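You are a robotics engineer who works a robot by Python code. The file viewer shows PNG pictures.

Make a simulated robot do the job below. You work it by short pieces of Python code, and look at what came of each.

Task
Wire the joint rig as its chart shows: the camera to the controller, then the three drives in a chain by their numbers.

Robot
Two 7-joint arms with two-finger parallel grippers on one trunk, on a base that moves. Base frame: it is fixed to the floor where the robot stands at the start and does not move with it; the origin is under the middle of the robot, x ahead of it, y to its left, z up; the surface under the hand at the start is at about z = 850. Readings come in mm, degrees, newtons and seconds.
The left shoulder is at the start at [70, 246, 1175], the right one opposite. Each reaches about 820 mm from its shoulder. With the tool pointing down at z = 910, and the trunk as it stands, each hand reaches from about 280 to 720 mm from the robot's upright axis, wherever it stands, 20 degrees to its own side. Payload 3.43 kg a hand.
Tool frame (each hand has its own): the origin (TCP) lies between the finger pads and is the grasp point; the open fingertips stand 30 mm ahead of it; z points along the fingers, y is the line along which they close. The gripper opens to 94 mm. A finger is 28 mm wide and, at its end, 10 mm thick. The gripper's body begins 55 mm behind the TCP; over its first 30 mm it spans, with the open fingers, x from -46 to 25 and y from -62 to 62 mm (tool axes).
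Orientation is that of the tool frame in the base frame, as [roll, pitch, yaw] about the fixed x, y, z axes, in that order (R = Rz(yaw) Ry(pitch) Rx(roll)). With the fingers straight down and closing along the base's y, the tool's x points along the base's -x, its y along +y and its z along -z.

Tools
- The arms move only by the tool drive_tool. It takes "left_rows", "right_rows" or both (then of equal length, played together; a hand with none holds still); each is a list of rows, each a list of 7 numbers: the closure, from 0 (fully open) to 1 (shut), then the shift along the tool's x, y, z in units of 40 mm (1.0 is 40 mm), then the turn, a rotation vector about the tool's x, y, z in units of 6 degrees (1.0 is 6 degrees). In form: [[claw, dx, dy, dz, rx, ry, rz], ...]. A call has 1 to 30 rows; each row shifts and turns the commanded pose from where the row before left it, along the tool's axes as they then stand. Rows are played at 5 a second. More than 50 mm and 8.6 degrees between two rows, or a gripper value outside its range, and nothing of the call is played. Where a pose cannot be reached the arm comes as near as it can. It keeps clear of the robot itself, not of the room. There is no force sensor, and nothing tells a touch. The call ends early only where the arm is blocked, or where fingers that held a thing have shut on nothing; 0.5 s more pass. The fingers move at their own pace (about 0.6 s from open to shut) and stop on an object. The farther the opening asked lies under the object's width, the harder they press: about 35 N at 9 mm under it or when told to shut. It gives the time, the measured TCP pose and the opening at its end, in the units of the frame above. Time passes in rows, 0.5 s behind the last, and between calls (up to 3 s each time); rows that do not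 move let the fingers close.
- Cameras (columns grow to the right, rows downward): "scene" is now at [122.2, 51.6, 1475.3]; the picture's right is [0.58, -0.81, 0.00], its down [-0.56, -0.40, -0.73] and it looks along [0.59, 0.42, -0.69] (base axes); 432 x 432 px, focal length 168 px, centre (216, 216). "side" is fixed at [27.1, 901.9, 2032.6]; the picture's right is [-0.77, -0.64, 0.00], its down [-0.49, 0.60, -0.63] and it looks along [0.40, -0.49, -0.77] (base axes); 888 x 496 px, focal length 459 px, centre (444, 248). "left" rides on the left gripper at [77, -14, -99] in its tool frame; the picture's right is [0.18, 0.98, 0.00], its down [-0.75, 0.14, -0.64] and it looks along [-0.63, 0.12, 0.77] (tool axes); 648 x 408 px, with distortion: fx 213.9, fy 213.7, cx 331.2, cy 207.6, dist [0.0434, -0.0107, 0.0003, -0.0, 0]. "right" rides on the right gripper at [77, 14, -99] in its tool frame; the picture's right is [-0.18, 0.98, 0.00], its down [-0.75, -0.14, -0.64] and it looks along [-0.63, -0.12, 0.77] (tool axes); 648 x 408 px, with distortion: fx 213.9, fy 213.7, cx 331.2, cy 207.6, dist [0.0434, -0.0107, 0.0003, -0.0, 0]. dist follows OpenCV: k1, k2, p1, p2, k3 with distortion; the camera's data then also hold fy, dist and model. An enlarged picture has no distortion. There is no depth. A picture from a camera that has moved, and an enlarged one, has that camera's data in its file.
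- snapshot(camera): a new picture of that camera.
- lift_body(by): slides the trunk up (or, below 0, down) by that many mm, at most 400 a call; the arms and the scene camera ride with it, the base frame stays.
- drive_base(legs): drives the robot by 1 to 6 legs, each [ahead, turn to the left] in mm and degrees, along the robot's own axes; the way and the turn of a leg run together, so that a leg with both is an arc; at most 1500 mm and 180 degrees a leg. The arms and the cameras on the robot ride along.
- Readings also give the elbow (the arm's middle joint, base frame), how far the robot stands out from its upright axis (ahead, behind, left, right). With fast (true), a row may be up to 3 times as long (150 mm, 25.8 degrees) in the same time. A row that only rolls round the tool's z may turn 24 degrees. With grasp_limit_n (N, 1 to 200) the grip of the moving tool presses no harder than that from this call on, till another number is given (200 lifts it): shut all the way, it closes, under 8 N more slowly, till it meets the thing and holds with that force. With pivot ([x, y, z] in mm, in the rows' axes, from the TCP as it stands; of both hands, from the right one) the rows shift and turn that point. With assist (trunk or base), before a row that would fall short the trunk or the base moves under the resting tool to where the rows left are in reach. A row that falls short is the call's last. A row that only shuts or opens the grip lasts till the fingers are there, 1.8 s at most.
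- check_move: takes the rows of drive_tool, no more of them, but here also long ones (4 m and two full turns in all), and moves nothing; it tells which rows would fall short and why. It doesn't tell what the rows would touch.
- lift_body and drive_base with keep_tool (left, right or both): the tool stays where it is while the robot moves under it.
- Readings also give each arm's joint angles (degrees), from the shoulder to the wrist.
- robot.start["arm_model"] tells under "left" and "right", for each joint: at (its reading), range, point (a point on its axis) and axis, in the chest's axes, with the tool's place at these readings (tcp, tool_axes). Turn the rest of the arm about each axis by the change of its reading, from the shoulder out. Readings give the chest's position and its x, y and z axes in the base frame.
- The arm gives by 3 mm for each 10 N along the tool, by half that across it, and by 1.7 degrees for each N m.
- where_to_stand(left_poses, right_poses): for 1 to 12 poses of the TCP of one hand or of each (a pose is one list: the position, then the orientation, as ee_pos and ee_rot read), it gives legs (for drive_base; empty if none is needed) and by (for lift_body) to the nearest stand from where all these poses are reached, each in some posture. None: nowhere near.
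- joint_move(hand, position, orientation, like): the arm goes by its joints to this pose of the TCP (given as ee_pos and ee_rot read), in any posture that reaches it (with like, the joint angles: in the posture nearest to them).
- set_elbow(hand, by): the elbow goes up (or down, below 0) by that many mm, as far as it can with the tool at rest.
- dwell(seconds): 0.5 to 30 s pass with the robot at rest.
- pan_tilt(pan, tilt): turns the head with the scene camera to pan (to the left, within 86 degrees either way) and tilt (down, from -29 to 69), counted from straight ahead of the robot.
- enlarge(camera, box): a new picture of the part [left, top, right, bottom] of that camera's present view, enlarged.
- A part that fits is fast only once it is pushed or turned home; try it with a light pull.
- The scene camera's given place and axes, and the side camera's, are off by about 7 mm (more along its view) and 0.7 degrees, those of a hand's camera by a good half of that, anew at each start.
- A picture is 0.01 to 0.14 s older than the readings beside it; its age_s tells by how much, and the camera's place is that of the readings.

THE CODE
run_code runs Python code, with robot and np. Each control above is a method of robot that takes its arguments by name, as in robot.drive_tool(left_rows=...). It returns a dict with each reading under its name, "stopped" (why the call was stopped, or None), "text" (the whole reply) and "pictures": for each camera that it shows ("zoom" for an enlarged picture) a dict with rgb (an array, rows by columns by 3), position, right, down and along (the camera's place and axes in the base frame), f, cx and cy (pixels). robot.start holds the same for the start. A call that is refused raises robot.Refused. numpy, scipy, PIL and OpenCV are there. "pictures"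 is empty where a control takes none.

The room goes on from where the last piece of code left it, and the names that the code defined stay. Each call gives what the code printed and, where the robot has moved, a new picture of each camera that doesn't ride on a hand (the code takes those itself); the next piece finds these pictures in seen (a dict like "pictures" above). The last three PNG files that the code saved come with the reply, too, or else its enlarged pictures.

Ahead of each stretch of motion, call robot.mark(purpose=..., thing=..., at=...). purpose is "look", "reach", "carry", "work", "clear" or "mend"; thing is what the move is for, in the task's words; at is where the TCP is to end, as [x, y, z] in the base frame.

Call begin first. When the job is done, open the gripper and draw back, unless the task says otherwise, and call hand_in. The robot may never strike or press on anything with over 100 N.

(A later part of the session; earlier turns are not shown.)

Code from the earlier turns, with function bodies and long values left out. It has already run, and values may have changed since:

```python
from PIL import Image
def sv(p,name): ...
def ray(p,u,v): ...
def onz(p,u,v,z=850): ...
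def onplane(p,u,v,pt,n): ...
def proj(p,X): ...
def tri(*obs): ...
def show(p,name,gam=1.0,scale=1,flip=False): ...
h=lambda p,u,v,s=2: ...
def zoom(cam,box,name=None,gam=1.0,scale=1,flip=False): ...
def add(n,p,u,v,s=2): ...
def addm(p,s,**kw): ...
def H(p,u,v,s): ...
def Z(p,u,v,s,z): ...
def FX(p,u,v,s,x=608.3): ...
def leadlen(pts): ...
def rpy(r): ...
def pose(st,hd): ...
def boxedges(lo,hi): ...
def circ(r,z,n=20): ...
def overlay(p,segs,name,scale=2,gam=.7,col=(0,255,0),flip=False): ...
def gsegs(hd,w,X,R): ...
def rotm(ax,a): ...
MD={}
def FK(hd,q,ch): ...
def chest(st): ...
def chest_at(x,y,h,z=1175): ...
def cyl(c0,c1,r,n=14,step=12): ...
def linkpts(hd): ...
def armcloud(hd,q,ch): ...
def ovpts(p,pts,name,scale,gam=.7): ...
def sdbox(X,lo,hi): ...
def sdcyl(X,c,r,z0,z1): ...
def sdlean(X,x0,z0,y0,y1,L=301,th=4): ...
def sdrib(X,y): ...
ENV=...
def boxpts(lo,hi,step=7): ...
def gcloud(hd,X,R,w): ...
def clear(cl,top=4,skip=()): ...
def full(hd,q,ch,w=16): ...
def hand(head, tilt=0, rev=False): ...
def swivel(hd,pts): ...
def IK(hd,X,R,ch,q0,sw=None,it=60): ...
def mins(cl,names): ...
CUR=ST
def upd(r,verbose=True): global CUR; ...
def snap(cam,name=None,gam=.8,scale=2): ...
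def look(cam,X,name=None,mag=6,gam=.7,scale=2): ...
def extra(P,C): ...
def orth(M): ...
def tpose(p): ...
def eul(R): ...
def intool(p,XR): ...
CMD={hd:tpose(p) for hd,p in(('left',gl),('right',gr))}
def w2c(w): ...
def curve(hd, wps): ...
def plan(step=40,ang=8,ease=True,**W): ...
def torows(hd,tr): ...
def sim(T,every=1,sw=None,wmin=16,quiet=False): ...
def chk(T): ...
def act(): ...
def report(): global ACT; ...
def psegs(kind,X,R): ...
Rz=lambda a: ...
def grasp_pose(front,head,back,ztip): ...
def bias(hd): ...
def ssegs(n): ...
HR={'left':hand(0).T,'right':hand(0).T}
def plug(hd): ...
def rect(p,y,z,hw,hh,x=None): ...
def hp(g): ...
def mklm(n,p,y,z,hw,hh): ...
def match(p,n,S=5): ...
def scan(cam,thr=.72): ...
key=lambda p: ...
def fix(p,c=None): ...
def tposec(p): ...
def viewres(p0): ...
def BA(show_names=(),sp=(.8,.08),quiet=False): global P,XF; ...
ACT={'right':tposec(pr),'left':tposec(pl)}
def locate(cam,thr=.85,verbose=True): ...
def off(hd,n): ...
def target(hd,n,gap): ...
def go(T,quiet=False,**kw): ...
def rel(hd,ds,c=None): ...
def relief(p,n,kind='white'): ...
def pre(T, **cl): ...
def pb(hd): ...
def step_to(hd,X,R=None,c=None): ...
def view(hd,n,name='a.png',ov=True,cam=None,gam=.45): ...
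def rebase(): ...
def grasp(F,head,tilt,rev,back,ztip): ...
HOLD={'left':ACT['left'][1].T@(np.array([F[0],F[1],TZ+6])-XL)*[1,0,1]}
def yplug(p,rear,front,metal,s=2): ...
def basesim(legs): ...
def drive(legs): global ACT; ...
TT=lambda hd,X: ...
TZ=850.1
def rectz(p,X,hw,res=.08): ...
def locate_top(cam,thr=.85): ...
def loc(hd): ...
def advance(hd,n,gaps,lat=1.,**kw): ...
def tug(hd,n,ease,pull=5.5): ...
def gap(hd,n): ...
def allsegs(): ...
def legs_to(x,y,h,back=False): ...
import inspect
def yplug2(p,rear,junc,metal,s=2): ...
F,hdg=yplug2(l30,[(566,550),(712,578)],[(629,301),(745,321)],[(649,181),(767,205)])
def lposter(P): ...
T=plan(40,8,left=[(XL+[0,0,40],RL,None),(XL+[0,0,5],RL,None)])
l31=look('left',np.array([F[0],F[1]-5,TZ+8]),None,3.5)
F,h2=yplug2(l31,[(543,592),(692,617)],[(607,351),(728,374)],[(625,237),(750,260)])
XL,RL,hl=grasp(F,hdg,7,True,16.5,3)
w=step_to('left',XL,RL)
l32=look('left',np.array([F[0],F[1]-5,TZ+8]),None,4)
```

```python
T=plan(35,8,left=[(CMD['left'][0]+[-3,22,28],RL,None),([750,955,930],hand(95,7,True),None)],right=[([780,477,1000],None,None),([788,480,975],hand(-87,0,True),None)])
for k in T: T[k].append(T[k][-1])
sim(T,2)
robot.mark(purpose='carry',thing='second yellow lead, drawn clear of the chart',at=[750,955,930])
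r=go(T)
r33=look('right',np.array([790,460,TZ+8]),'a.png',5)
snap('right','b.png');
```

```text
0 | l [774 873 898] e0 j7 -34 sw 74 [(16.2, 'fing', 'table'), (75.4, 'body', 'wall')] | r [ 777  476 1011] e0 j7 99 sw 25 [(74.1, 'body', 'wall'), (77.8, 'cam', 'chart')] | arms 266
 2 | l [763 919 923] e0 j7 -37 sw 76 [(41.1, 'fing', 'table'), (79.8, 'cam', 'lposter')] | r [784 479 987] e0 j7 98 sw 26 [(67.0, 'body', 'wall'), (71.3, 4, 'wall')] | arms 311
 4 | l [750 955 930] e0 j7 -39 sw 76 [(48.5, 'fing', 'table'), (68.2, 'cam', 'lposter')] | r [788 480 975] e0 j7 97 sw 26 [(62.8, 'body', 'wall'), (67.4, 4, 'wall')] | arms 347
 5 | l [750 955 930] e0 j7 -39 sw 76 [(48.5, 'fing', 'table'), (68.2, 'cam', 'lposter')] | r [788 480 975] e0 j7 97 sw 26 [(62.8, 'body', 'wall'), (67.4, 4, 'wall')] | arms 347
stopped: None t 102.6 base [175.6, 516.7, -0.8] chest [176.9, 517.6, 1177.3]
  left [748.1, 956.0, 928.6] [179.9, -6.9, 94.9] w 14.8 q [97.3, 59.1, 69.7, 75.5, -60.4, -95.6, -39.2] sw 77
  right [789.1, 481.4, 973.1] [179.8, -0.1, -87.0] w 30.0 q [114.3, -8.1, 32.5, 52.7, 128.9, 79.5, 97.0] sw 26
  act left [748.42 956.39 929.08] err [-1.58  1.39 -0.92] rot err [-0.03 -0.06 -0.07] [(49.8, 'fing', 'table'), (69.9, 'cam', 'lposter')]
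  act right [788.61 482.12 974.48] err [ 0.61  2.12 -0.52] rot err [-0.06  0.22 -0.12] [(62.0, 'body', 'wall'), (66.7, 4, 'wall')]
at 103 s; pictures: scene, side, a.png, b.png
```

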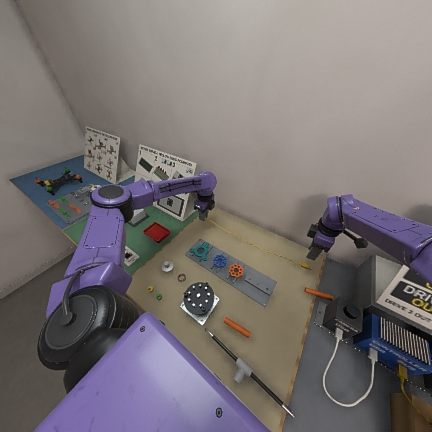

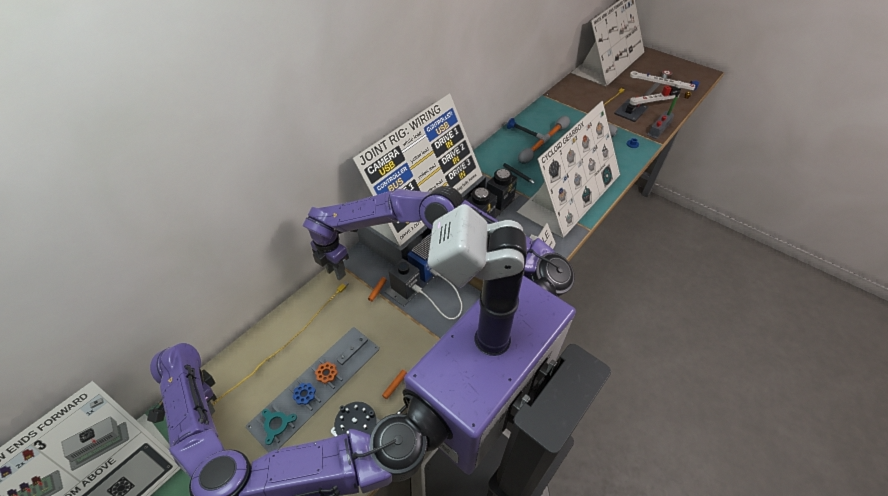

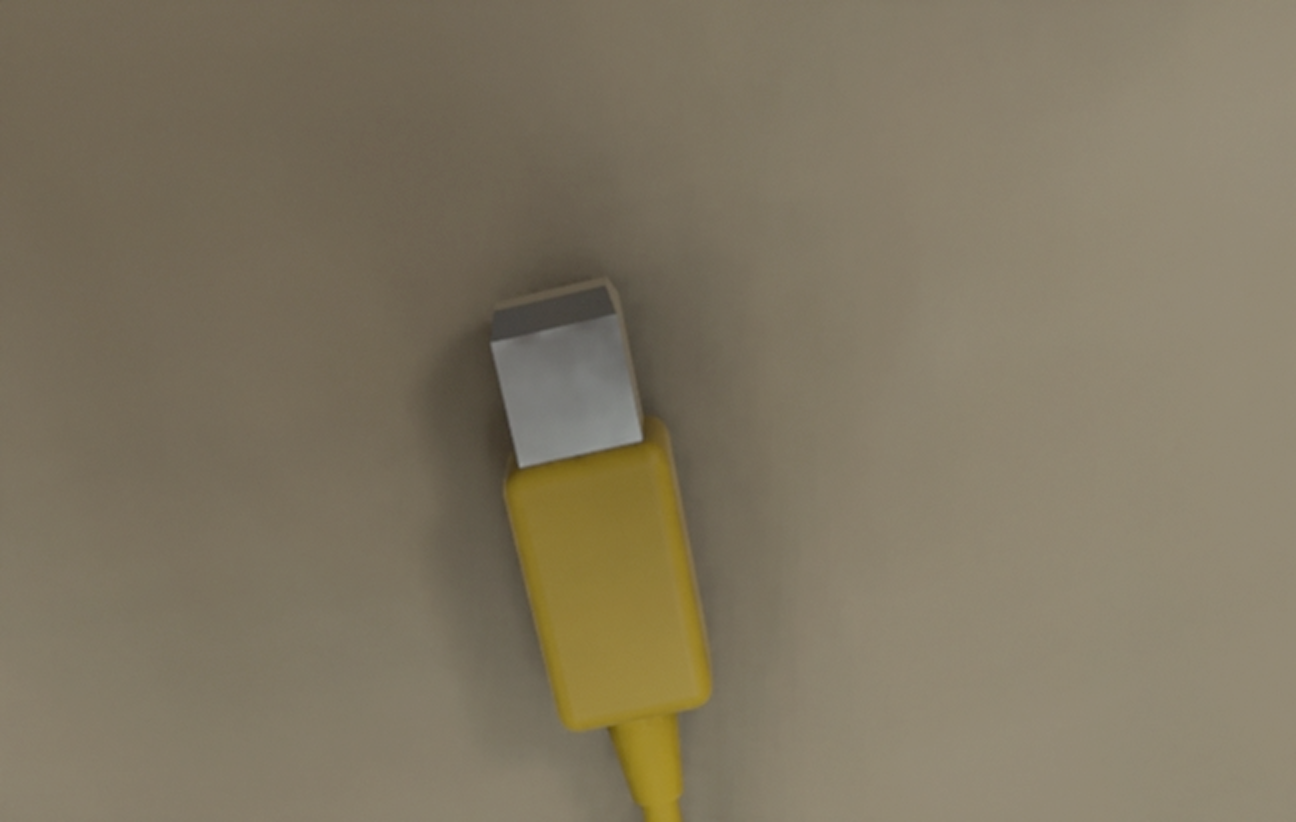

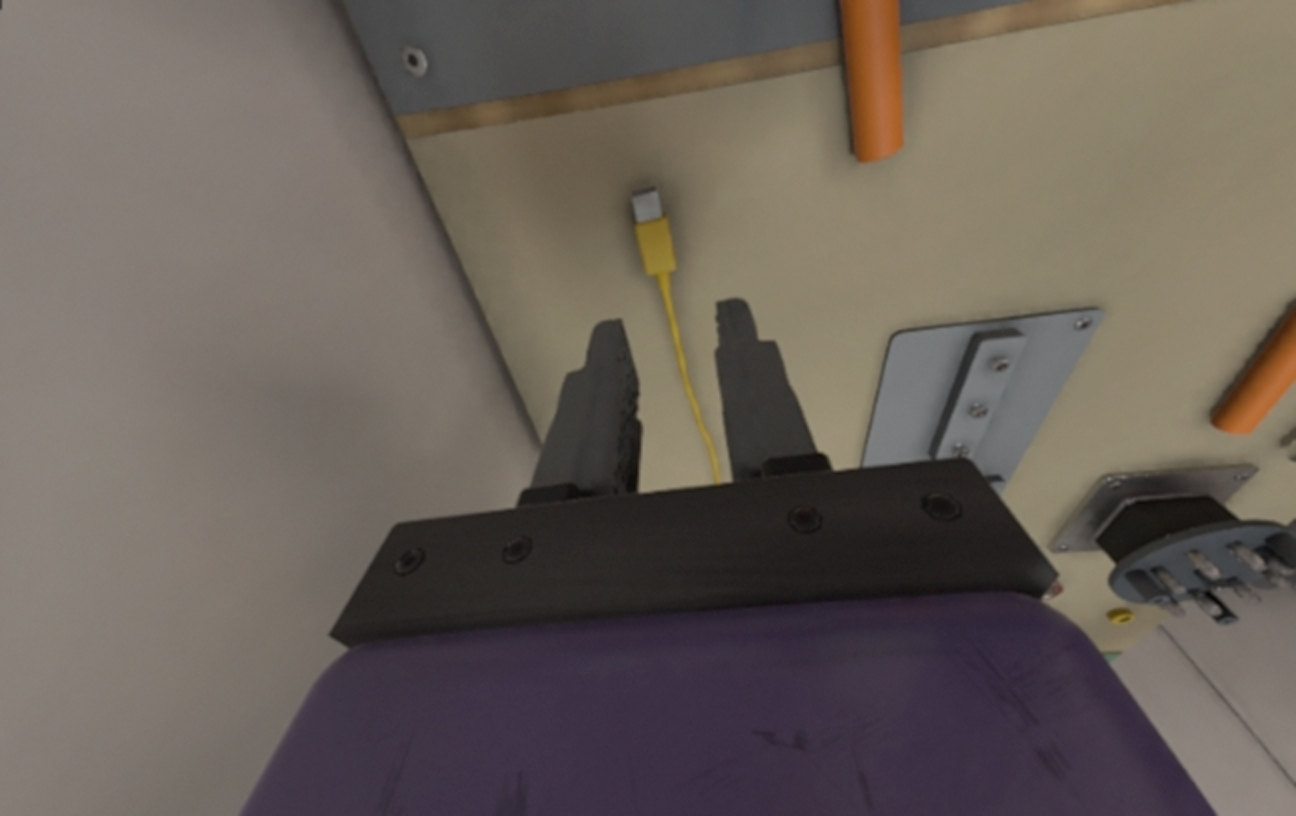

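```python
F,hdr=yplug2(r33,[(562,733),(713,702)],[(520,466),(642,441)],[(491,342),(616,315)])
XR,RR,hr=grasp(F,hdr,0,True,19,4.3);print(XR,hr)
T=plan(40,8,right=[(XR+[0,0,40],RR,None),(XR+[0,0,5],RR,None)]);T['right'].append(T['right'][-1]);sim(T,2)
robot.mark(purpose='reach',thing='second yellow lead, plug for DRIVE 2 IN',at=[float(v) for v in XR])
r=go(T)
r34=look('right',np.array([F[0],F[1]+5,TZ+8]),'b.png',3.5)
overlay(r34,psegs('yellow',np.array([F[0],F[1],TZ+6]),Rz(hdr)),'a.png',2,.7)
```

```text
junc [796.76 462.89 860.1 ] from metal [796.79 462.68 860.1 ] from rear [796.78 462.86 861.4 ] head -85.8793785291831 w 15.630837793898976 11.759403696035276 11.664963924594705
[795.4  481.84 884.9 ] [19.  -0.  28.8]
 0 | r [791 481 958] e0 j7 97 sw 27 [(59.4, 'body', 'wall'), (64.2, 4, 'wall')] | arms 352
 2 | r [795 482 903] e0 j7 97 sw 28 [(22.6, 'fing', 'table'), (54.9, 'body', 'wall')] | arms 356
 4 | r [795 482 890] e0 j7 97 sw 28 [(9.9, 'fing', 'table'), (54.9, 'body', 'wall')] | arms 357
stopped: None t 104.0 base [175.6, 516.7, -0.8] chest [176.9, 517.7, 1177.3]
  left [748.3, 956.1, 928.6] [179.9, -6.9, 94.9] w 14.8 q [97.3, 59.1, 69.7, 75.5, -60.4, -95.6, -39.3] sw 77
  right [794.6, 483.4, 889.9] [179.7, -0.2, -85.9] w 30.0 q [102.0, -10.2, 31.4, 44.8, 126.9, 74.4, 97.5] sw 29
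  act left [748.64 956.5  928.98] err [-1.36  1.5  -1.02] rot err [-0.03 -0.07 -0.07] [(49.7, 'fing', 'table'), (69.7, 'cam', 'lposter')]
  act right [793.78 483.65 889.28] err [-1.61  1.81 -0.62] rot err [-0.14  0.19 -0.23] [(10.5, 'fing', 'table'), (55.9, 'body', 'wall')]
at 104 s; pictures: scene, side, b.png, a.png
```

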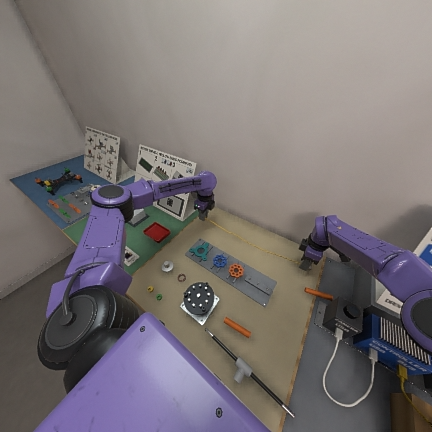

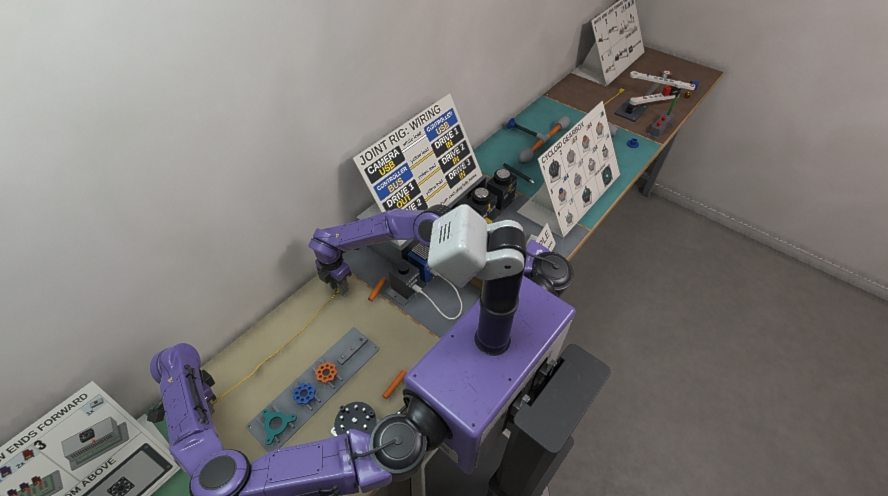

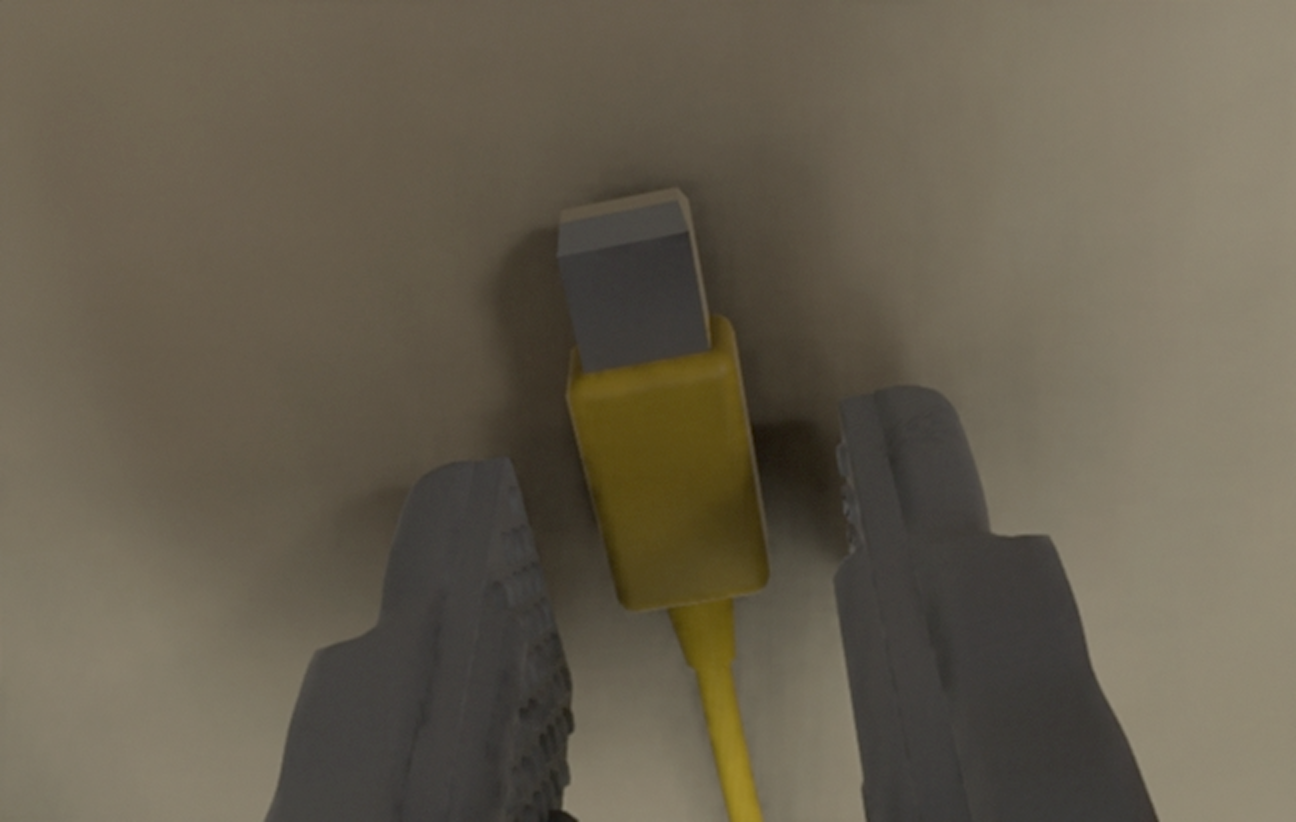

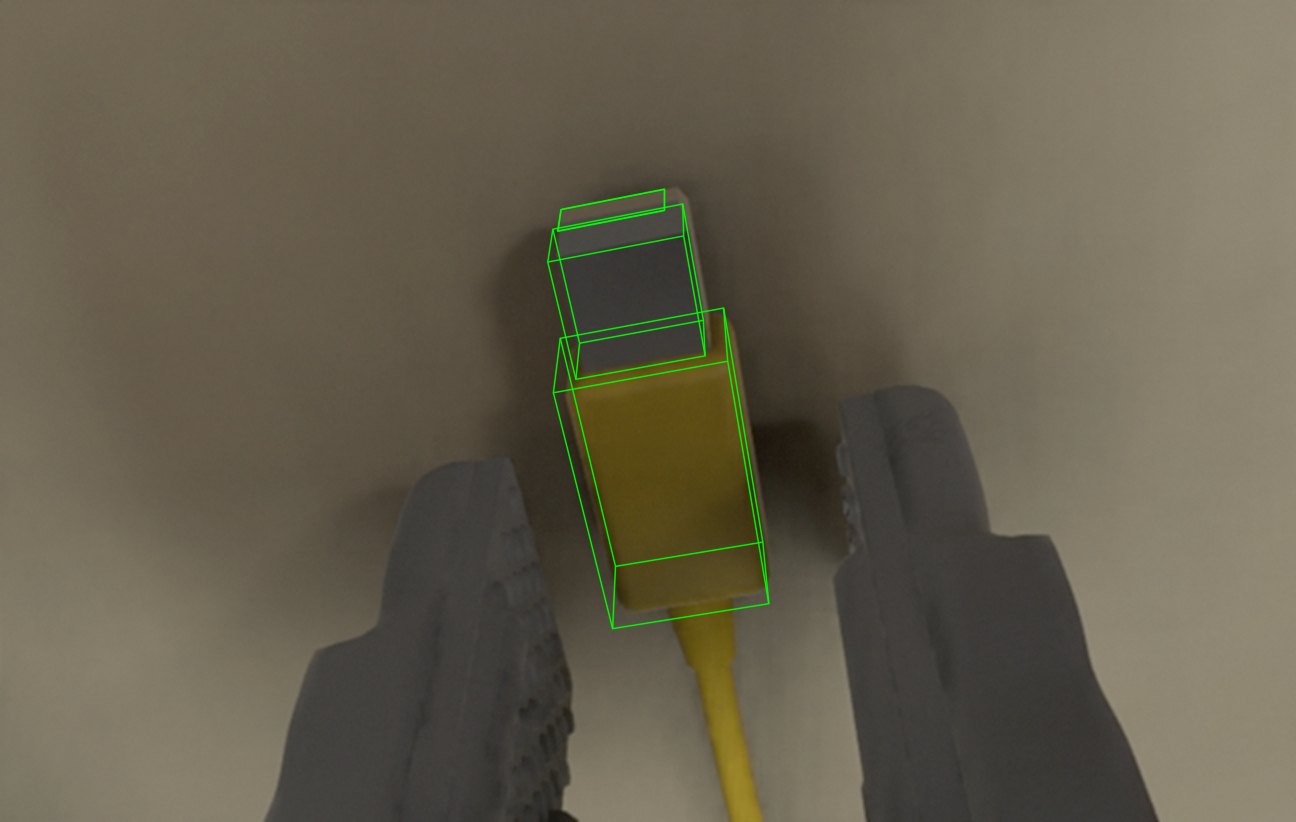

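```python
F,h2=yplug2(r34,[(622,613),(771,588)],[(584,373),(711,350)],[(558,255),(689,230)])
XR,RR,hr=grasp(F,hdr,0,True,19,4.3)
w=step_to('right',XR,RR);w=((w[0]*2+XR)/3,w[1],w[2])
r=go({'right':[w,w,(w[0],w[1],1.)]})
HOLD['right']=ACT['right'][1].T@(np.array([F[0],F[1],TZ+6])-ACT['right'][0])*[1,0,1];HR['right']=hand(0,0,True).T;print(HOLD)
r35=look('right',np.array([F[0],F[1]+5,TZ+8]),None,4)
overlay(r35,psegs('yellow',*plug('right')),'a.png',2,.7)
```

```text
junc [796.02 462.44 860.1 ] from metal [795.98 462.27 860.1 ] from rear [795.99 462.13 861.4 ] head -85.79468517105049 w 15.245722804438332 11.749814872255753 11.527939902710933
stopped: None t 105.1 base [175.6, 516.7, -0.8] chest [176.8, 517.7, 1177.3]
  left [748.3, 956.1, 928.6] [179.9, -6.9, 94.9] w 14.8 q [97.3, 59.1, 69.7, 75.5, -60.4, -95.6, -39.3] sw 77
  right [794.8, 481.7, 885.0] [179.8, -0.2, -85.9] w 14.7 q [101.3, -10.2, 31.3, 44.3, 126.7, 73.9, 97.4] sw 29
  act left [748.54 956.49 928.98] err [-1.46  1.49 -1.02] rot err [-0.03 -0.08 -0.07] [(49.8, 'fing', 'table'), (69.8, 'cam', 'lposter')]
  act right [794.31 481.68 885.79] err [-1.42  1.49  0.48] rot err [-0.06  0.18 -0.23] [(6.1, 'fing', 'table'), (55.1, 'body', 'wall')]
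{'left': array([16.09, -0.  , 29.4 ]), 'right': array([19.28, -0.  , 29.7 ])}
at 105 s; pictures: scene, side, a.png
```

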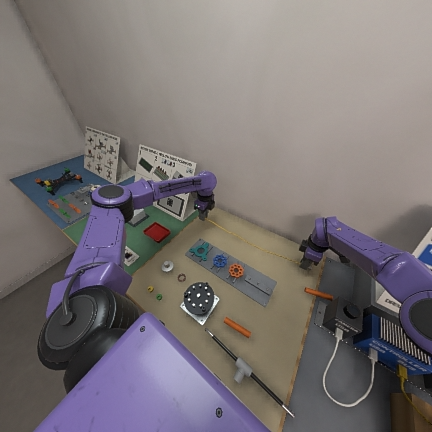

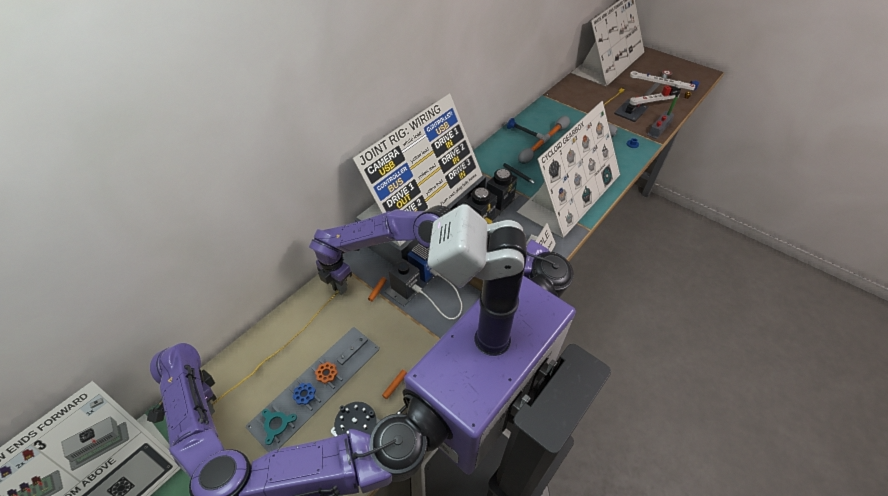

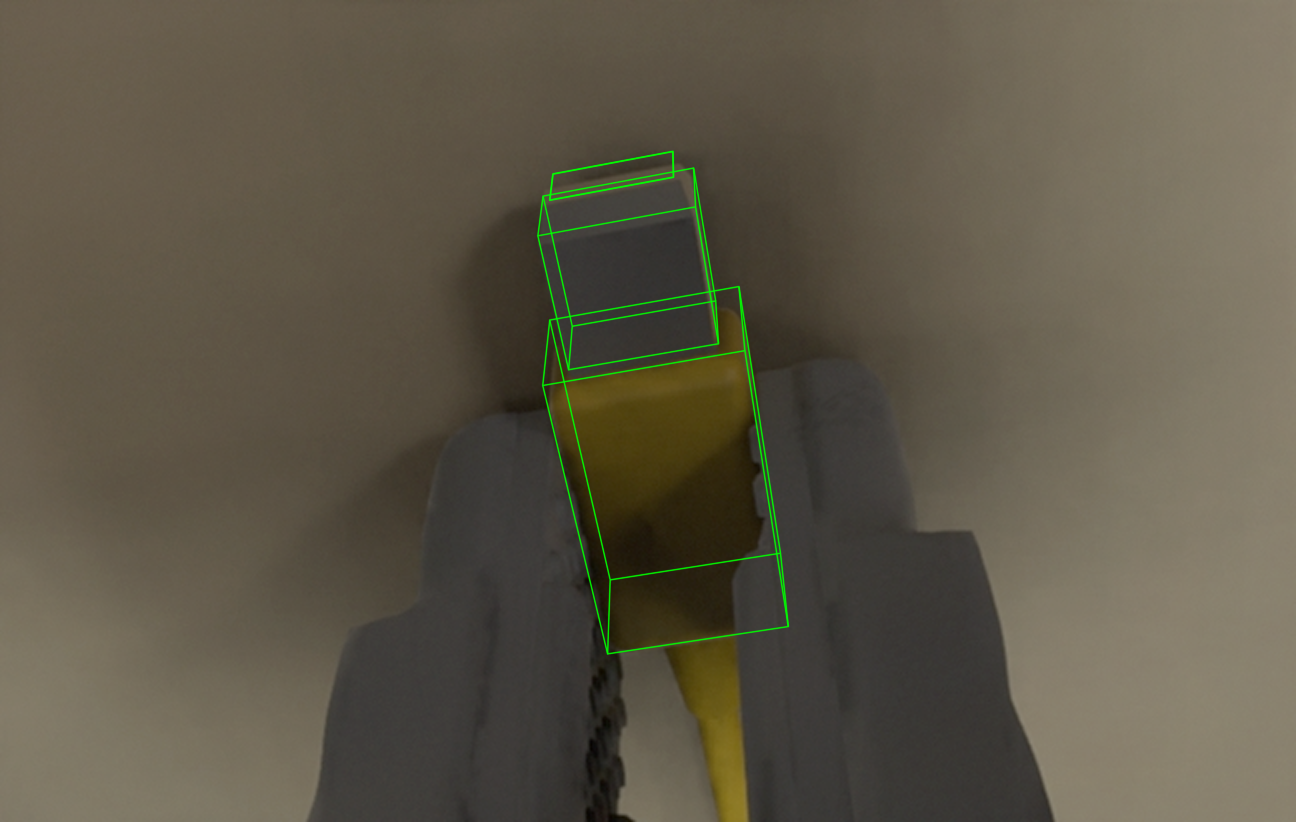

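```python
XL0,XR0=CMD['left'][0],CMD['right'][0]
T=plan(42,8,left=[(XL0+[-3,-25,65],None,None),([700,825,1105],hand(88,7,True),None),([655,705,1140],hand(82,7,True),None)],
 right=[(XR0+[-6,5,75],None,None),([715,430,1100],hand(-84,0,True),None),([650,315,1140],hand(-82,0,True),None)])
sim(T);chk(T)
print([round(np.linalg.norm(a[0]-b[0])) for a,b in zip(T['left'],T['right'])])
for bx,by in [(95,70),(95,40),(110,70),(125,40)]:
    ch=chest_at(bx,by,0,1177)
    for hd,n in(('right','d2in'),('left','d1out')):
        for g in(17,0):
            X,R=target(hd,n,g);out=[]
            for sw in(15,25,35,50):
                q,e=IK(hd,X,R,ch,np.array(CUR[hd+'_joint angles']),sw);out.append((sw,round(e),round(q[6]),clear(full(hd,q,ch,15),2)))
            print(bx,by,hd,g,out)
```

```text
0 | l [749 950 951] e0 j7 -37 sw 78 [(69.4, 'fing', 'table'), (80.1, 'cam', 'lposter')] | r [795 484 908] e0 j7 97 sw 29 [(28.2, 'fing', 'table'), (55.6, 'body', 'wall')] | arms 349
 1 | l [748 936 984] e0 j7 -33 sw 79 [(101.2, 'body', 'wall'), (102.2, 'fing', 'table')] | r [791 485 947] e0 j7 97 sw 28 [(59.1, 'body', 'wall'), (63.6, 4, 'wall')] | arms 336
 2 | l [ 743  918 1014] e0 j7 -28 sw 80 [(106.1, 'body', 'wall'), (114.4, 5, 'wall')] | r [783 482 984] e0 j7 97 sw 27 [(67.1, 'body', 'wall'), (71.6, 4, 'wall')] | arms 323
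 3 | l [ 734  897 1041] e0 j7 -24 sw 81 [(116.3, 'body', 'wall'), (125.6, 5, 'wall')] | r [ 768  473 1019] e0 j7 98 sw 27 [(76.7, 'cam', 'chart'), (82.2, 'body', 'wall')] | arms 314
 4 | l [ 723  874 1066] e0 j7 -20 sw 82 [(128.4, 'body', 'wall'), (138.5, 5, 'wall')] | r [ 750  460 1051] e0 j7 98 sw 27 [(81.9, 'cam', 'chart'), (99.6, 'body', 'wall')] | arms 307
 5 | l [ 710  849 1090] e0 j7 -16 sw 81 [(141.4, 'body', 'wall'), (152.7, 5, 'wall')] | r [ 731  445 1081] e0 j7 97 sw 27 [(96.8, 'cam', 'chart'), (118.7, 'body', 'wall')] | arms 298
 6 | l [ 697  818 1108] e0 j7 -12 sw 80 [(154.2, 'body', 'wall'), (167.9, 5, 'wall')] | r [ 711  425 1104] e0 j7 96 sw 27 [(111.7, 'cam', 'chart'), (120.3, 'body', 'chart')] | arms 286
 7 | l [ 684  784 1123] e0 j7 -8 sw 79 [(166.9, 'body', 'wall'), (182.5, 5, 'wall')] | r [ 691  398 1121] e0 j7 95 sw 28 [(107.7, 'fing', 'chart'), (111.1, 'body', 'chart')] | arms 279
 8 | l [ 671  751 1134] e0 j7 -5 sw 77 [(178.9, 'body', 'wall'), (195.6, 5, 'wall')] | r [ 673  366 1133] e0 j7 93 sw 30 [(98.8, 'fing', 'chart'), (108.0, 'body', 'chart')] | arms 278
 9 | l [ 660  719 1139] e0 j7 -2 sw 75 [(190.1, 'body', 'wall'), (207.8, 5, 'wall')] | r [ 657  331 1139] e0 j7 90 sw 32 [(99.5, 'fing', 'chart'), (113.2, 'body', 'chart')] | arms 279
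10 | l [ 655  705 1140] e0 j7 -1 sw 74 [(194.9, 'body', 'wall'), (212.9, 5, 'wall')] | r [ 650  315 1140] e0 j7 89 sw 33 [(102.9, 'fing', 'chart'), (118.0, 'body', 'chart')] | arms 281
every row is in reach
[470, 454, 439, 427, 415, 404, 393, 387, 386, 388, 390]
95 70 right 17 [(15, 0, 15, [(6.7, 5, 'poster'), (14.4, 'body', 'd2')]), (25, 0, 24, [(9.2, 5, 'poster'), (14.4, 'body', 'd2')]), (35, 0, 30, [(8.3, 5, 'poster'), (14.4, 'body', 'd2')]), (50, 0, 33, [(6.7, 5, 'poster'), (14.4, 'body', 'd2')])]
95 70 right 0 [(15, 0, 13, [(1.6, 'body', 'd2'), (5.2, 'fing', 'd2')]), (25, 0, 21, [(1.6, 'body', 'd2'), (5.2, 'fing', 'd2')]), (35, 0, 27, [(1.6, 'body', 'd2'), (5.2, 'fing', 'd2')]), (50, 0, 31, [(1.6, 'body', 'd2'), (5.2, 'fing', 'd2')])]
95 70 left 17 [(15, 44, -106, [(-7.1, 'fing', 'd1'), (14.9, 'body', 'd1')]), (25, 2, -98, [(17.7, 'fing', 'd1'), (20.5, 'body', 'd1')]), (35, 0, -92, [(18.9, 'fing', 'd1'), (21.6, 'body', 'd1')]), (50, 0, -84, [(18.9, 'fing', 'd1'), (21.6, 'body', 'd1')])]
95 70 left 0 [(15, 48, -107, [(-26.2, 'fing', 'd1'), (11.5, 'body', 'd1')]), (25, 7, -101, [(-2.2, 'fing', 'd1'), (3.9, 'body', 'd1')]), (35, 0, -95, [(1.9, 'fing', 'd1'), (4.8, 'body', 'd1')]), (50, 0, -87, [(1.9, 'fing', 'd1'), (4.8, 'body', 'd1')])]
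95 40 right 17 [(15, 0, 19, [(7.6, 5, 'poster'), (14.4, 'body', 'd2')]), (25, 0, 28, [(8.9, 5, 'poster'), (14.4, 'body', 'd2')]), (35, 0, 33, [(6.8, 5, 'poster'), (14.4, 'body', 'd2')]), (50, 0, 37, [(4.3, 5, 'poster'), (14.4, 'body', 'd2')])]
95 40 right 0 [(15, 0, 16, [(1.6, 'body', 'd2'), (5.2, 'fing', 'd2')]), (25, 0, 25, [(1.6, 'body', 'd2'), (5.2, 'fing', 'd2')]), (35, 0, 30, [(1.6, 'body', 'd2'), (5.2, 'fing', 'd2')]), (50, 0, 34, [(1.6, 'body', 'd2'), (5.2, 'fing', 'd2')])]
95 40 left 17 [(15, 9, -107, [(13.6, 'fing', 'd1'), (17.6, 'body', 'd1')]), (25, 0, -99, [(18.9, 'fing', 'd1'), (21.6, 'body', 'd1')]), (35, 0, -92, [(18.9, 'fing', 'd1'), (21.6, 'body', 'd1')]), (50, 0, -84, [(19.0, 'fing', 'd1'), (21.6, 'body', 'd1')])]
95 40 left 0 [(15, 12, -109, [(-4.9, 'fing', 'd1'), (6.1, 'body', 'd1')]), (25, 0, -102, [(1.9, 'fing', 'd1'), (4.8, 'body', 'd1')]), (35, 0, -95, [(1.9, 'fing', 'd1'), (4.8, 'body', 'd1')]), (50, 0, -87, [(2.0, 'fing', 'd1'), (4.8, 'body', 'd1')])]
110 70 right 17 [(15, 0, 17, [(7.2, 5, 'poster'), (14.4, 'body', 'd2')]), (25, 0, 27, [(9.3, 5, 'poster'), (14.4, 'body', 'd2')]), (35, 0, 32, [(7.5, 5, 'poster'), (14.4, 'body', 'd2')]), (50, 0, 36, [(5.1, 5, 'poster'), (14.4, 'body', 'd2')])]
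110 70 right 0 [(15, 0, 15, [(1.6, 'body', 'd2'), (5.2, 'fing', 'd2')]), (25, 0, 24, [(1.6, 'body', 'd2'), (5.2, 'fing', 'd2')]), (35, 0, 29, [(1.6, 'body', 'd2'), (5.2, 'fing', 'd2')]), (50, 0, 33, [(1.6, 'body', 'd2'), (5.2, 'fing', 'd2')])]
110 70 left 17 [(15, 42, -104, [(-5.6, 'fing', 'd1'), (15.8, 'body', 'd1')]), (25, 0, -96, [(19.0, 'fing', 'd1'), (21.6, 'body', 'd1')]), (35, 0, -90, [(18.9, 'fing', 'd1'), (21.6, 'body', 'd1')]), (50, 0, -81, [(18.9, 'fing', 'd1'), (21.6, 'body', 'd1')])]
110 70 left 0 [(15, 45, -106, [(-24.3, 'fing', 'd1'), (11.9, 'body', 'd1')]), (25, 2, -99, [(0.4, 'fing', 'd1'), (4.0, 'body', 'd1')]), (35, 0, -92, [(1.9, 'fing', 'd1'), (4.8, 'body', 'd1')]), (50, 0, -84, [(1.9, 'fing', 'd1'), (4.8, 'body', 'd1')])]
125 40 right 17 [(15, 0, 23, [(8.9, 5, 'poster'), (14.4, 'body', 'd2')]), (25, 0, 33, [(7.1, 5, 'poster'), (14.4, 'body', 'd2')]), (35, 0, 39, [(3.4, 5, 'poster'), (14.4, 'body', 'd2')]), (50, 0, 42, [(2.9, 5, 'poster'), (14.4, 'body', 'd2')])]
125 40 right 0 [(15, 0, 21, [(1.6, 'body', 'd2'), (5.2, 'fing', 'd2')]), (25, 0, 30, [(1.6, 'body', 'd2'), (5.2, 'fing', 'd2')]), (35, 0, 36, [(1.6, 'body', 'd2'), (5.2, 'fing', 'd2')]), (50, 0, 39, [(1.6, 'body', 'd2'), (5.2, 'fing', 'd2')])]
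125 40 left 17 [(15, 6, -103, [(15.5, 'fing', 'd1'), (18.9, 'body', 'd1')]), (25, 0, -94, [(18.9, 'fing', 'd1'), (21.6, 'body', 'd1')]), (35, 0, -87, [(18.9, 'fing', 'd1'), (21.6, 'body', 'd1')]), (50, 0, -78, [(18.9, 'fing', 'd1'), (21.6, 'body', 'd1')])]
125 40 left 0 [(15, 8, -105, [(-2.4, 'fing', 'd1'), (5.0, 'body', 'd1')]), (25, 0, -97, [(1.9, 'fing', 'd1'), (4.8, 'body', 'd1')]), (35, 0, -90, [(1.9, 'fing', 'd1'), (4.8, 'body', 'd1')]), (50, 0, -81, [(1.9, 'fing', 'd1'), (4.8, 'body', 'd1')])]
at 105 s; pictures: scene, side
```

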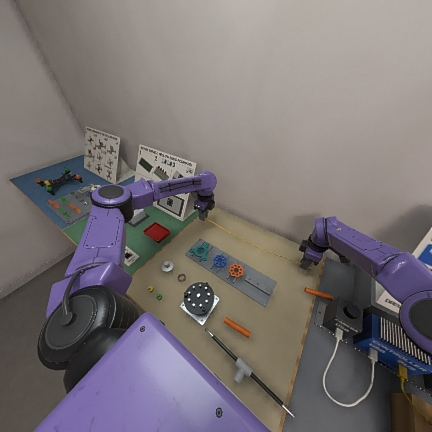

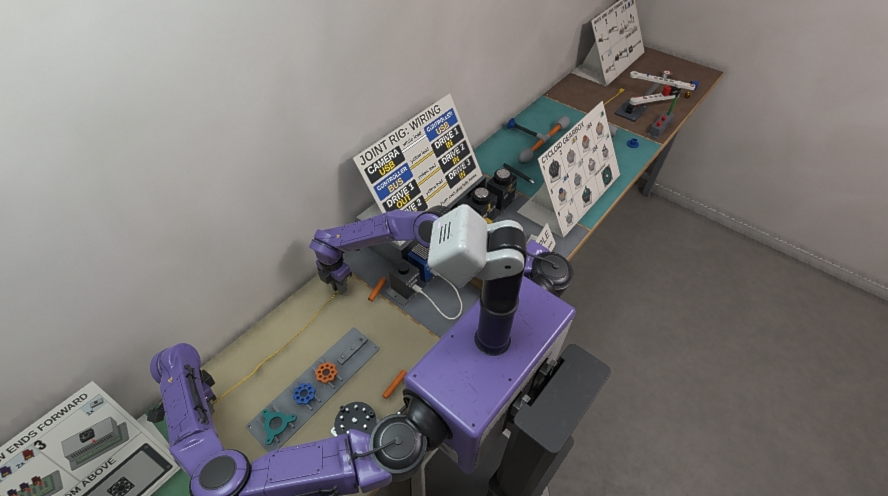

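```python
robot.mark(purpose='carry',thing='second yellow lead, to DRIVE 1 OUT and DRIVE 2 IN',at=[650,315,1140])
r=go(T)
for tgt in[(92,60,0),(100,50,0),(85,70,0)]:
    L=legs_to(*tgt,back=True);print(L);basesim(L)
ims=[]
for hd in MD:
    z=look(hd,plug(hd)[0],None,4);overlay(z,psegs('yellow',*plug(hd)),'t.png',1.3,.6);ims.append(np.array(Image.open('t.png')))
Image.fromarray(np.hstack(ims)).save('a.png')
snap('side','b.png');
```

```text
stopped: None t 108.1 base [175.6, 516.7, -0.8] chest [176.8, 517.6, 1177.0]
  left [656.8, 704.6, 1140.1] [-179.8, -7.0, 81.8] w 14.8 q [125.8, 44.4, 72.1, 102.5, -27.0, -121.2, -1.5] sw 73
  right [650.6, 317.2, 1141.9] [180.0, -0.2, -81.9] w 14.7 q [159.3, 22.7, 26.4, 102.5, 125.1, 83.3, 88.0] sw 31
  act left [ 656.44  705.07 1139.99] err [ 1.44  0.07 -0.01] rot err [ 0.02  0.19 -0.06] [(194.4, 'body', 'wall'), (212.0, 5, 'wall')]
  act right [ 649.45  316.33 1142.28] err [-0.55  1.33  2.28] rot err [-0.17 -0.1  -0.05] [(105.1, 'fing', 'chart'), (119.5, 'body', 'chart')]
[[0, 80.3], [-465, 0], [0, -79.5]]
end 92 60 -0.0 [(25.3, ('right', 'poster')), (30.1, ('trunk', 'rsd')), (65.5, ('trunk', 'sample')), (74.0, ('right', 'rsd')), (75.1, ('right', 'rib')), (79.1, ('trunk', 'ysd'))]
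[[0, 81.5], [-474, 0], [0, -80.7]]
end 100 50 0.0 [(30.1, ('trunk', 'rsd')), (31.6, ('right', 'poster')), (59.7, ('trunk', 'sample')), (74.0, ('right', 'rsd')), (75.2, ('trunk', 'ysd')), (81.0, ('right', 'rib'))]
[[0, 79.2], [-457, 0], [0, -78.4]]
end 85 70 0.0 [(21.1, ('right', 'poster')), (30.1, ('trunk', 'rsd')), (71.0, ('trunk', 'sample')), (74.0, ('right', 'rsd')), (77.5, ('right', 'rib')), (82.6, ('right', 'ysd'))]
at 108 s; pictures: scene, side, t.png, a.png, b.png
```

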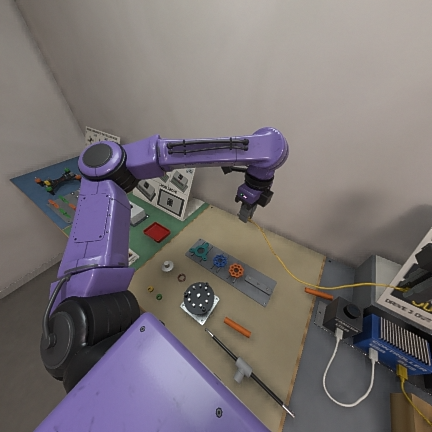

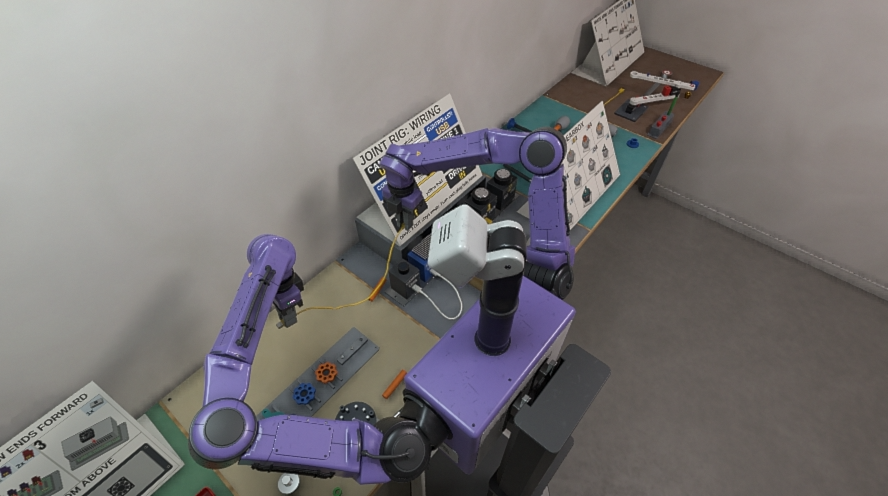

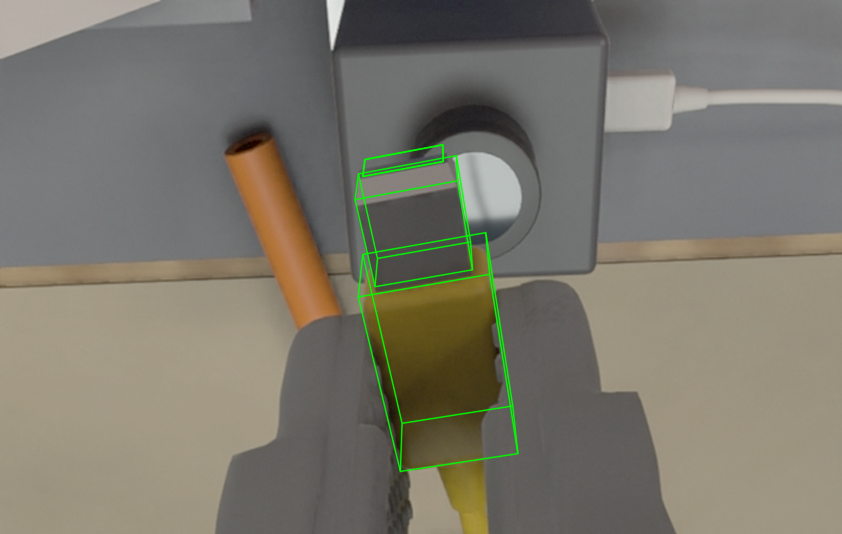

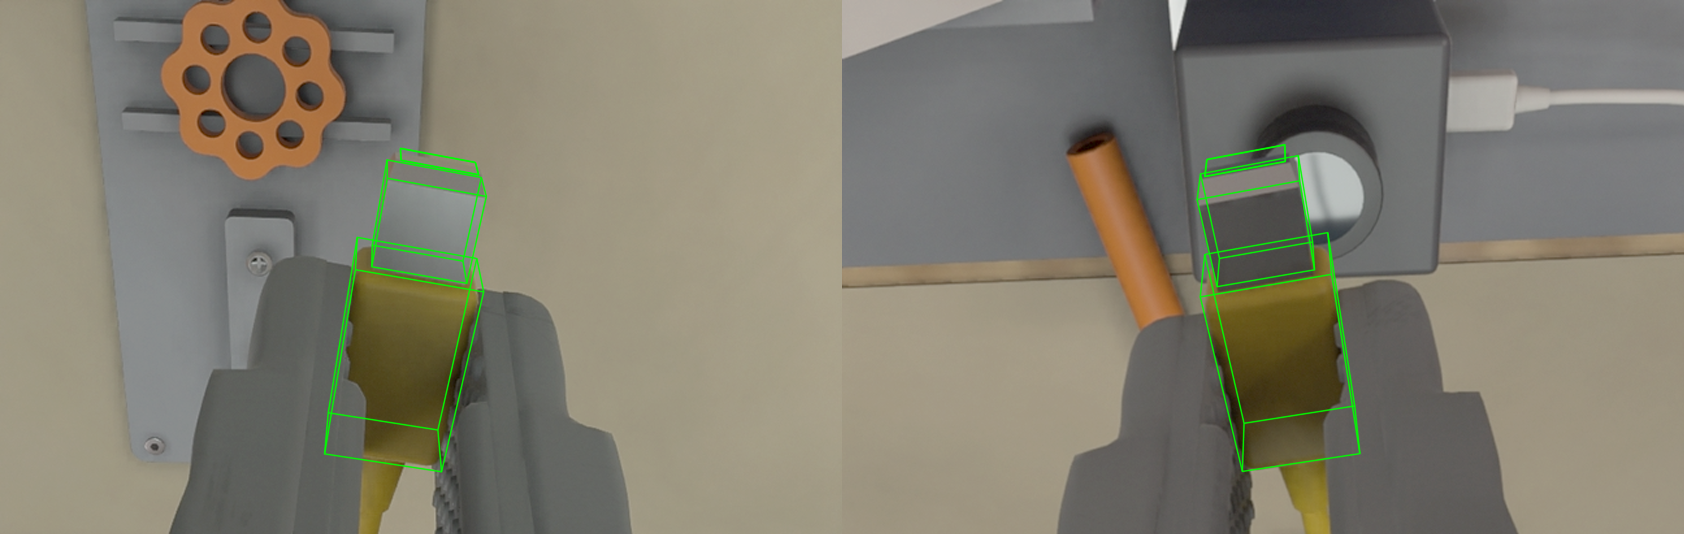

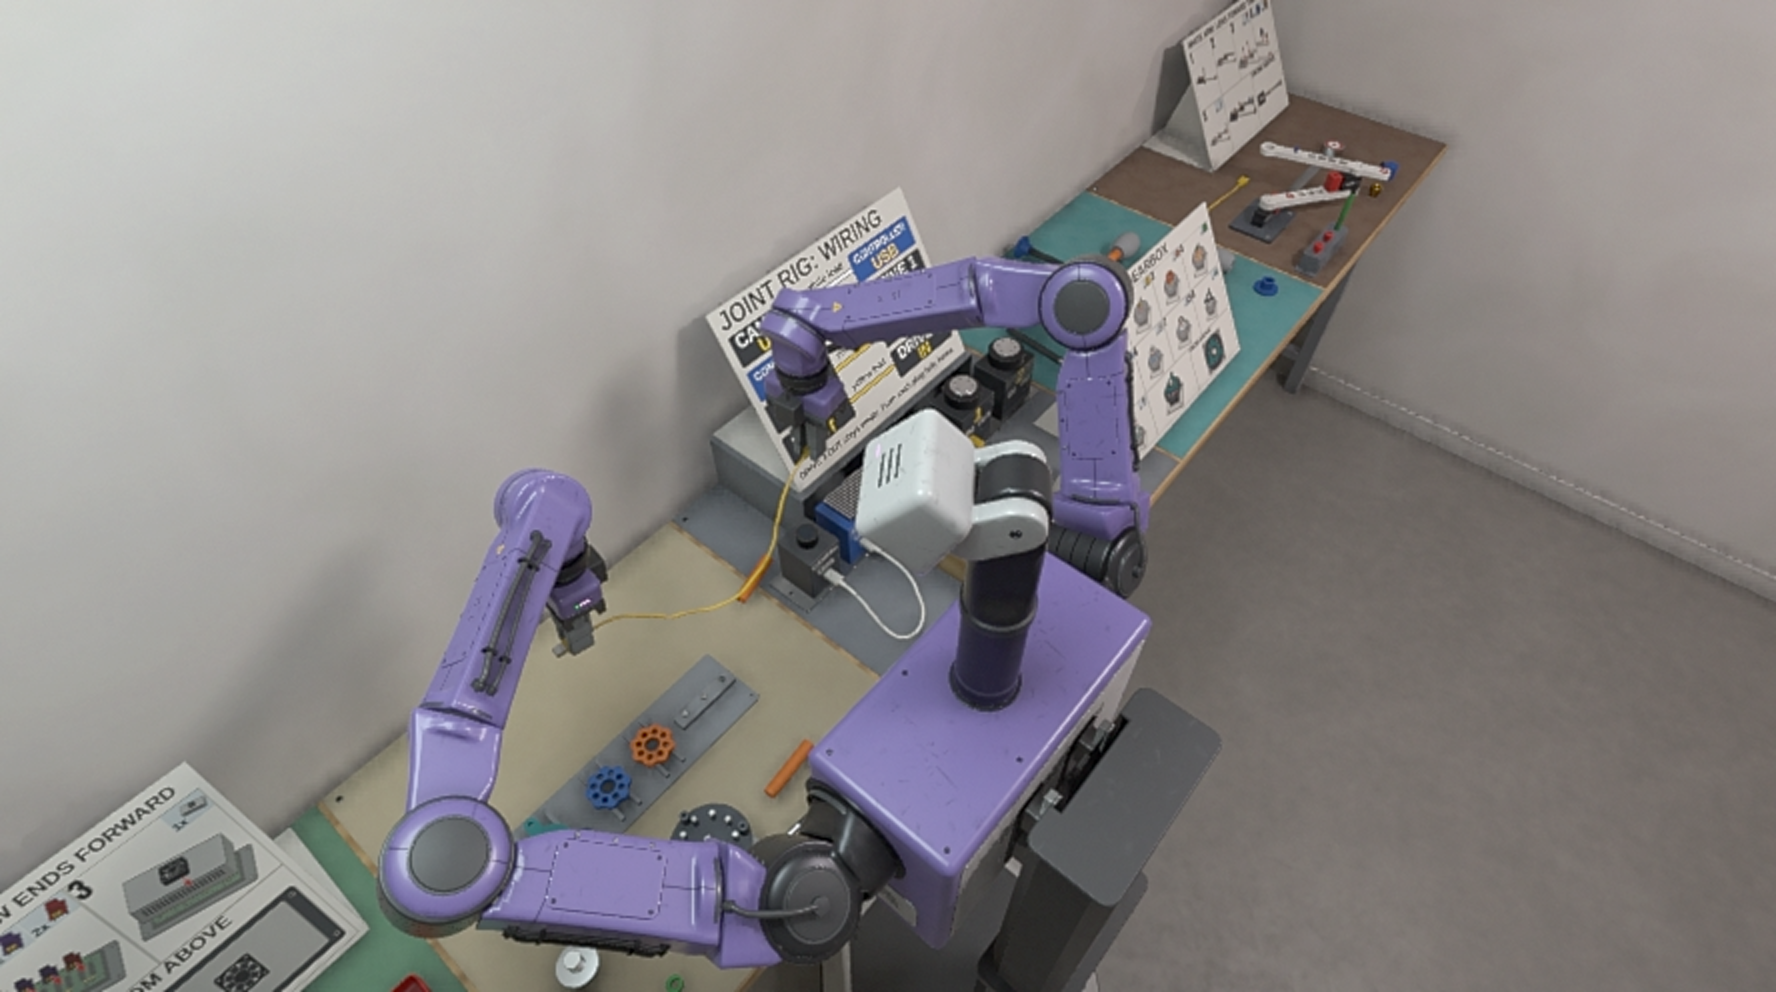

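```python
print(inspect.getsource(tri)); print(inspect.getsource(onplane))
sc=snap('scene');sd=snap('side')
def ray2(p,u,v,s): return H(p,u,v,s)
for u,v in[(285,266),(300,281),(320,286),(345,284)]:
    best=[]
    for U,V in[(640,617),(670,615),(700,610),(720,604),(738,595),(752,580),(765,560),(775,535),(781,510)]:
        try:
            out=tri([H(sc,u,v,1),H(sd,U,V,2)])
            best.append(out)
        except Exception as e: print(e);break
    best.sort(key=lambda o:np.max(o[1]));print(best[0])
L=legs_to(108,45,5,back=True);print(L);basesim(L)
```

```text
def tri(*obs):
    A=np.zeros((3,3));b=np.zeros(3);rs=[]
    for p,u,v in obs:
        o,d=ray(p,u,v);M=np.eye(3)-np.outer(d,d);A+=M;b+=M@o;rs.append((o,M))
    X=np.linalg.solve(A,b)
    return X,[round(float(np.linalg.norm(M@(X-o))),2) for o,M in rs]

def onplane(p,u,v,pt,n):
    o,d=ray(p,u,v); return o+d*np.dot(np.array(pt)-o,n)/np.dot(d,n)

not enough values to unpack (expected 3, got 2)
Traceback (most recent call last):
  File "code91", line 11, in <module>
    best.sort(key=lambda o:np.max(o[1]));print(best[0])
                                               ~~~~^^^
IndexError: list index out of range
at 108 s; pictures: none, as the robot has not moved
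```

```python
pl=np.array([(600,622),(640,617),(670,615),(700,610),(720,604),(738,595),(752,580),(765,560),(775,535),(781,510),(790,475)],float)
pl=np.vstack([np.linspace(a,b,8,endpoint=False) for a,b in zip(pl[:-1],pl[1:])])
for u,v in[(285,266),(300,281),(320,286),(345,284)]:
    best=[tri(H(sc,u,v,1),H(sd,U,V,2)) for U,V in pl]
    best.sort(key=lambda o:np.max(o[1]));print(best[0])
L=legs_to(108,45,5,back=True);print(L);basesim(L)
```

```text
(array([ 536.48,  553.49, 1147.59]), [0.08, 0.08])
(array([629.59, 493.25, 986.82]), [0.11, 0.11])
(array([ 613.38,  453.43, 1034.92]), [0.34, 0.34])
(array([ 613.48,  419.92, 1088.85]), [0.93, 0.93])
[[0, 82.5], [-478, 0], [0, -76.7]]
end 108 45 5.0 [(30.1, ('trunk', 'rsd')), (54.9, ('trunk', 'sample')), (63.3, ('right', 'poster')), (72.3, ('trunk', 'ysd')), (74.0, ('right', 'rsd')), (83.1, ('trunk', 'block'))]
at 108 s; pictures: none, as the robot has not moved
```

```python
L=legs_to(112,72,1.5,back=True);print(L);basesim(L)
robot.mark(purpose='carry',thing='second yellow lead, to DRIVE 1 OUT and DRIVE 2 IN',at=[592,-115,1142])
r=drive(L);report()
locate('scene')
snap('right','a.png');snap('left','b.png');snap('side','c.png');
```

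```text
[[0, 82.5], [-450, 0], [0, -80.2]]
end 112 72 1.5 [(30.1, ('trunk', 'rsd')), (52.6, ('trunk', 'sample')), (56.3, ('right', 'poster')), (72.0, ('trunk', 'ysd')), (74.0, ('right', 'rsd')), (75.1, ('trunk', 'block'))]
stopped: None t 118.3 base [119.1, 59.5, 0.8] chest [120.2, 58.9, 1175.7]
  left [594.5, 260.0, 1141.1] [-179.8, -7.0, 83.3] w 14.8 q [126.0, 44.4, 71.8, 102.5, -27.0, -120.9, -1.7] sw 73
  right [599.5, -129.4, 1140.2] [180.0, -0.2, -80.3] w 14.7 q [159.3, 22.8, 26.4, 102.6, 125.0, 83.2, 88.1] sw 31
[]
  act left [ 594.08  258.4  1140.46] err [-0.21 -0.8  -0.32] rot err [-0.04  0.02  0.09] [(114.9, 'fing', 'ysd'), (152.1, 'fing', 'ctrl')]
  act right [ 598.56 -130.5  1142.98] err [-0.47 -0.55  1.39] rot err [ 0.02 -0.02 -0.1 ] [(56.3, 'fing', 'poster'), (88.5, 'body', 'poster')]
  loc scene ['d1out', 'd2out', 'd2in', 'd3out', 'Ld3in', 'Ld3out', 'Ld1in', 'Ld1out', 'Ld2in', 'Ld2out', 'Lcam', 'Lusb', 'Lbus', 'N3', 'N1', 'N2', 'Ca', 'Cb', 'Ka', 'Kb', 'Kc'] rms px 0.08 sd [0.47 0.54 0.31]
at 118 s; pictures: scene, side, a.png, b.png, c.png
```

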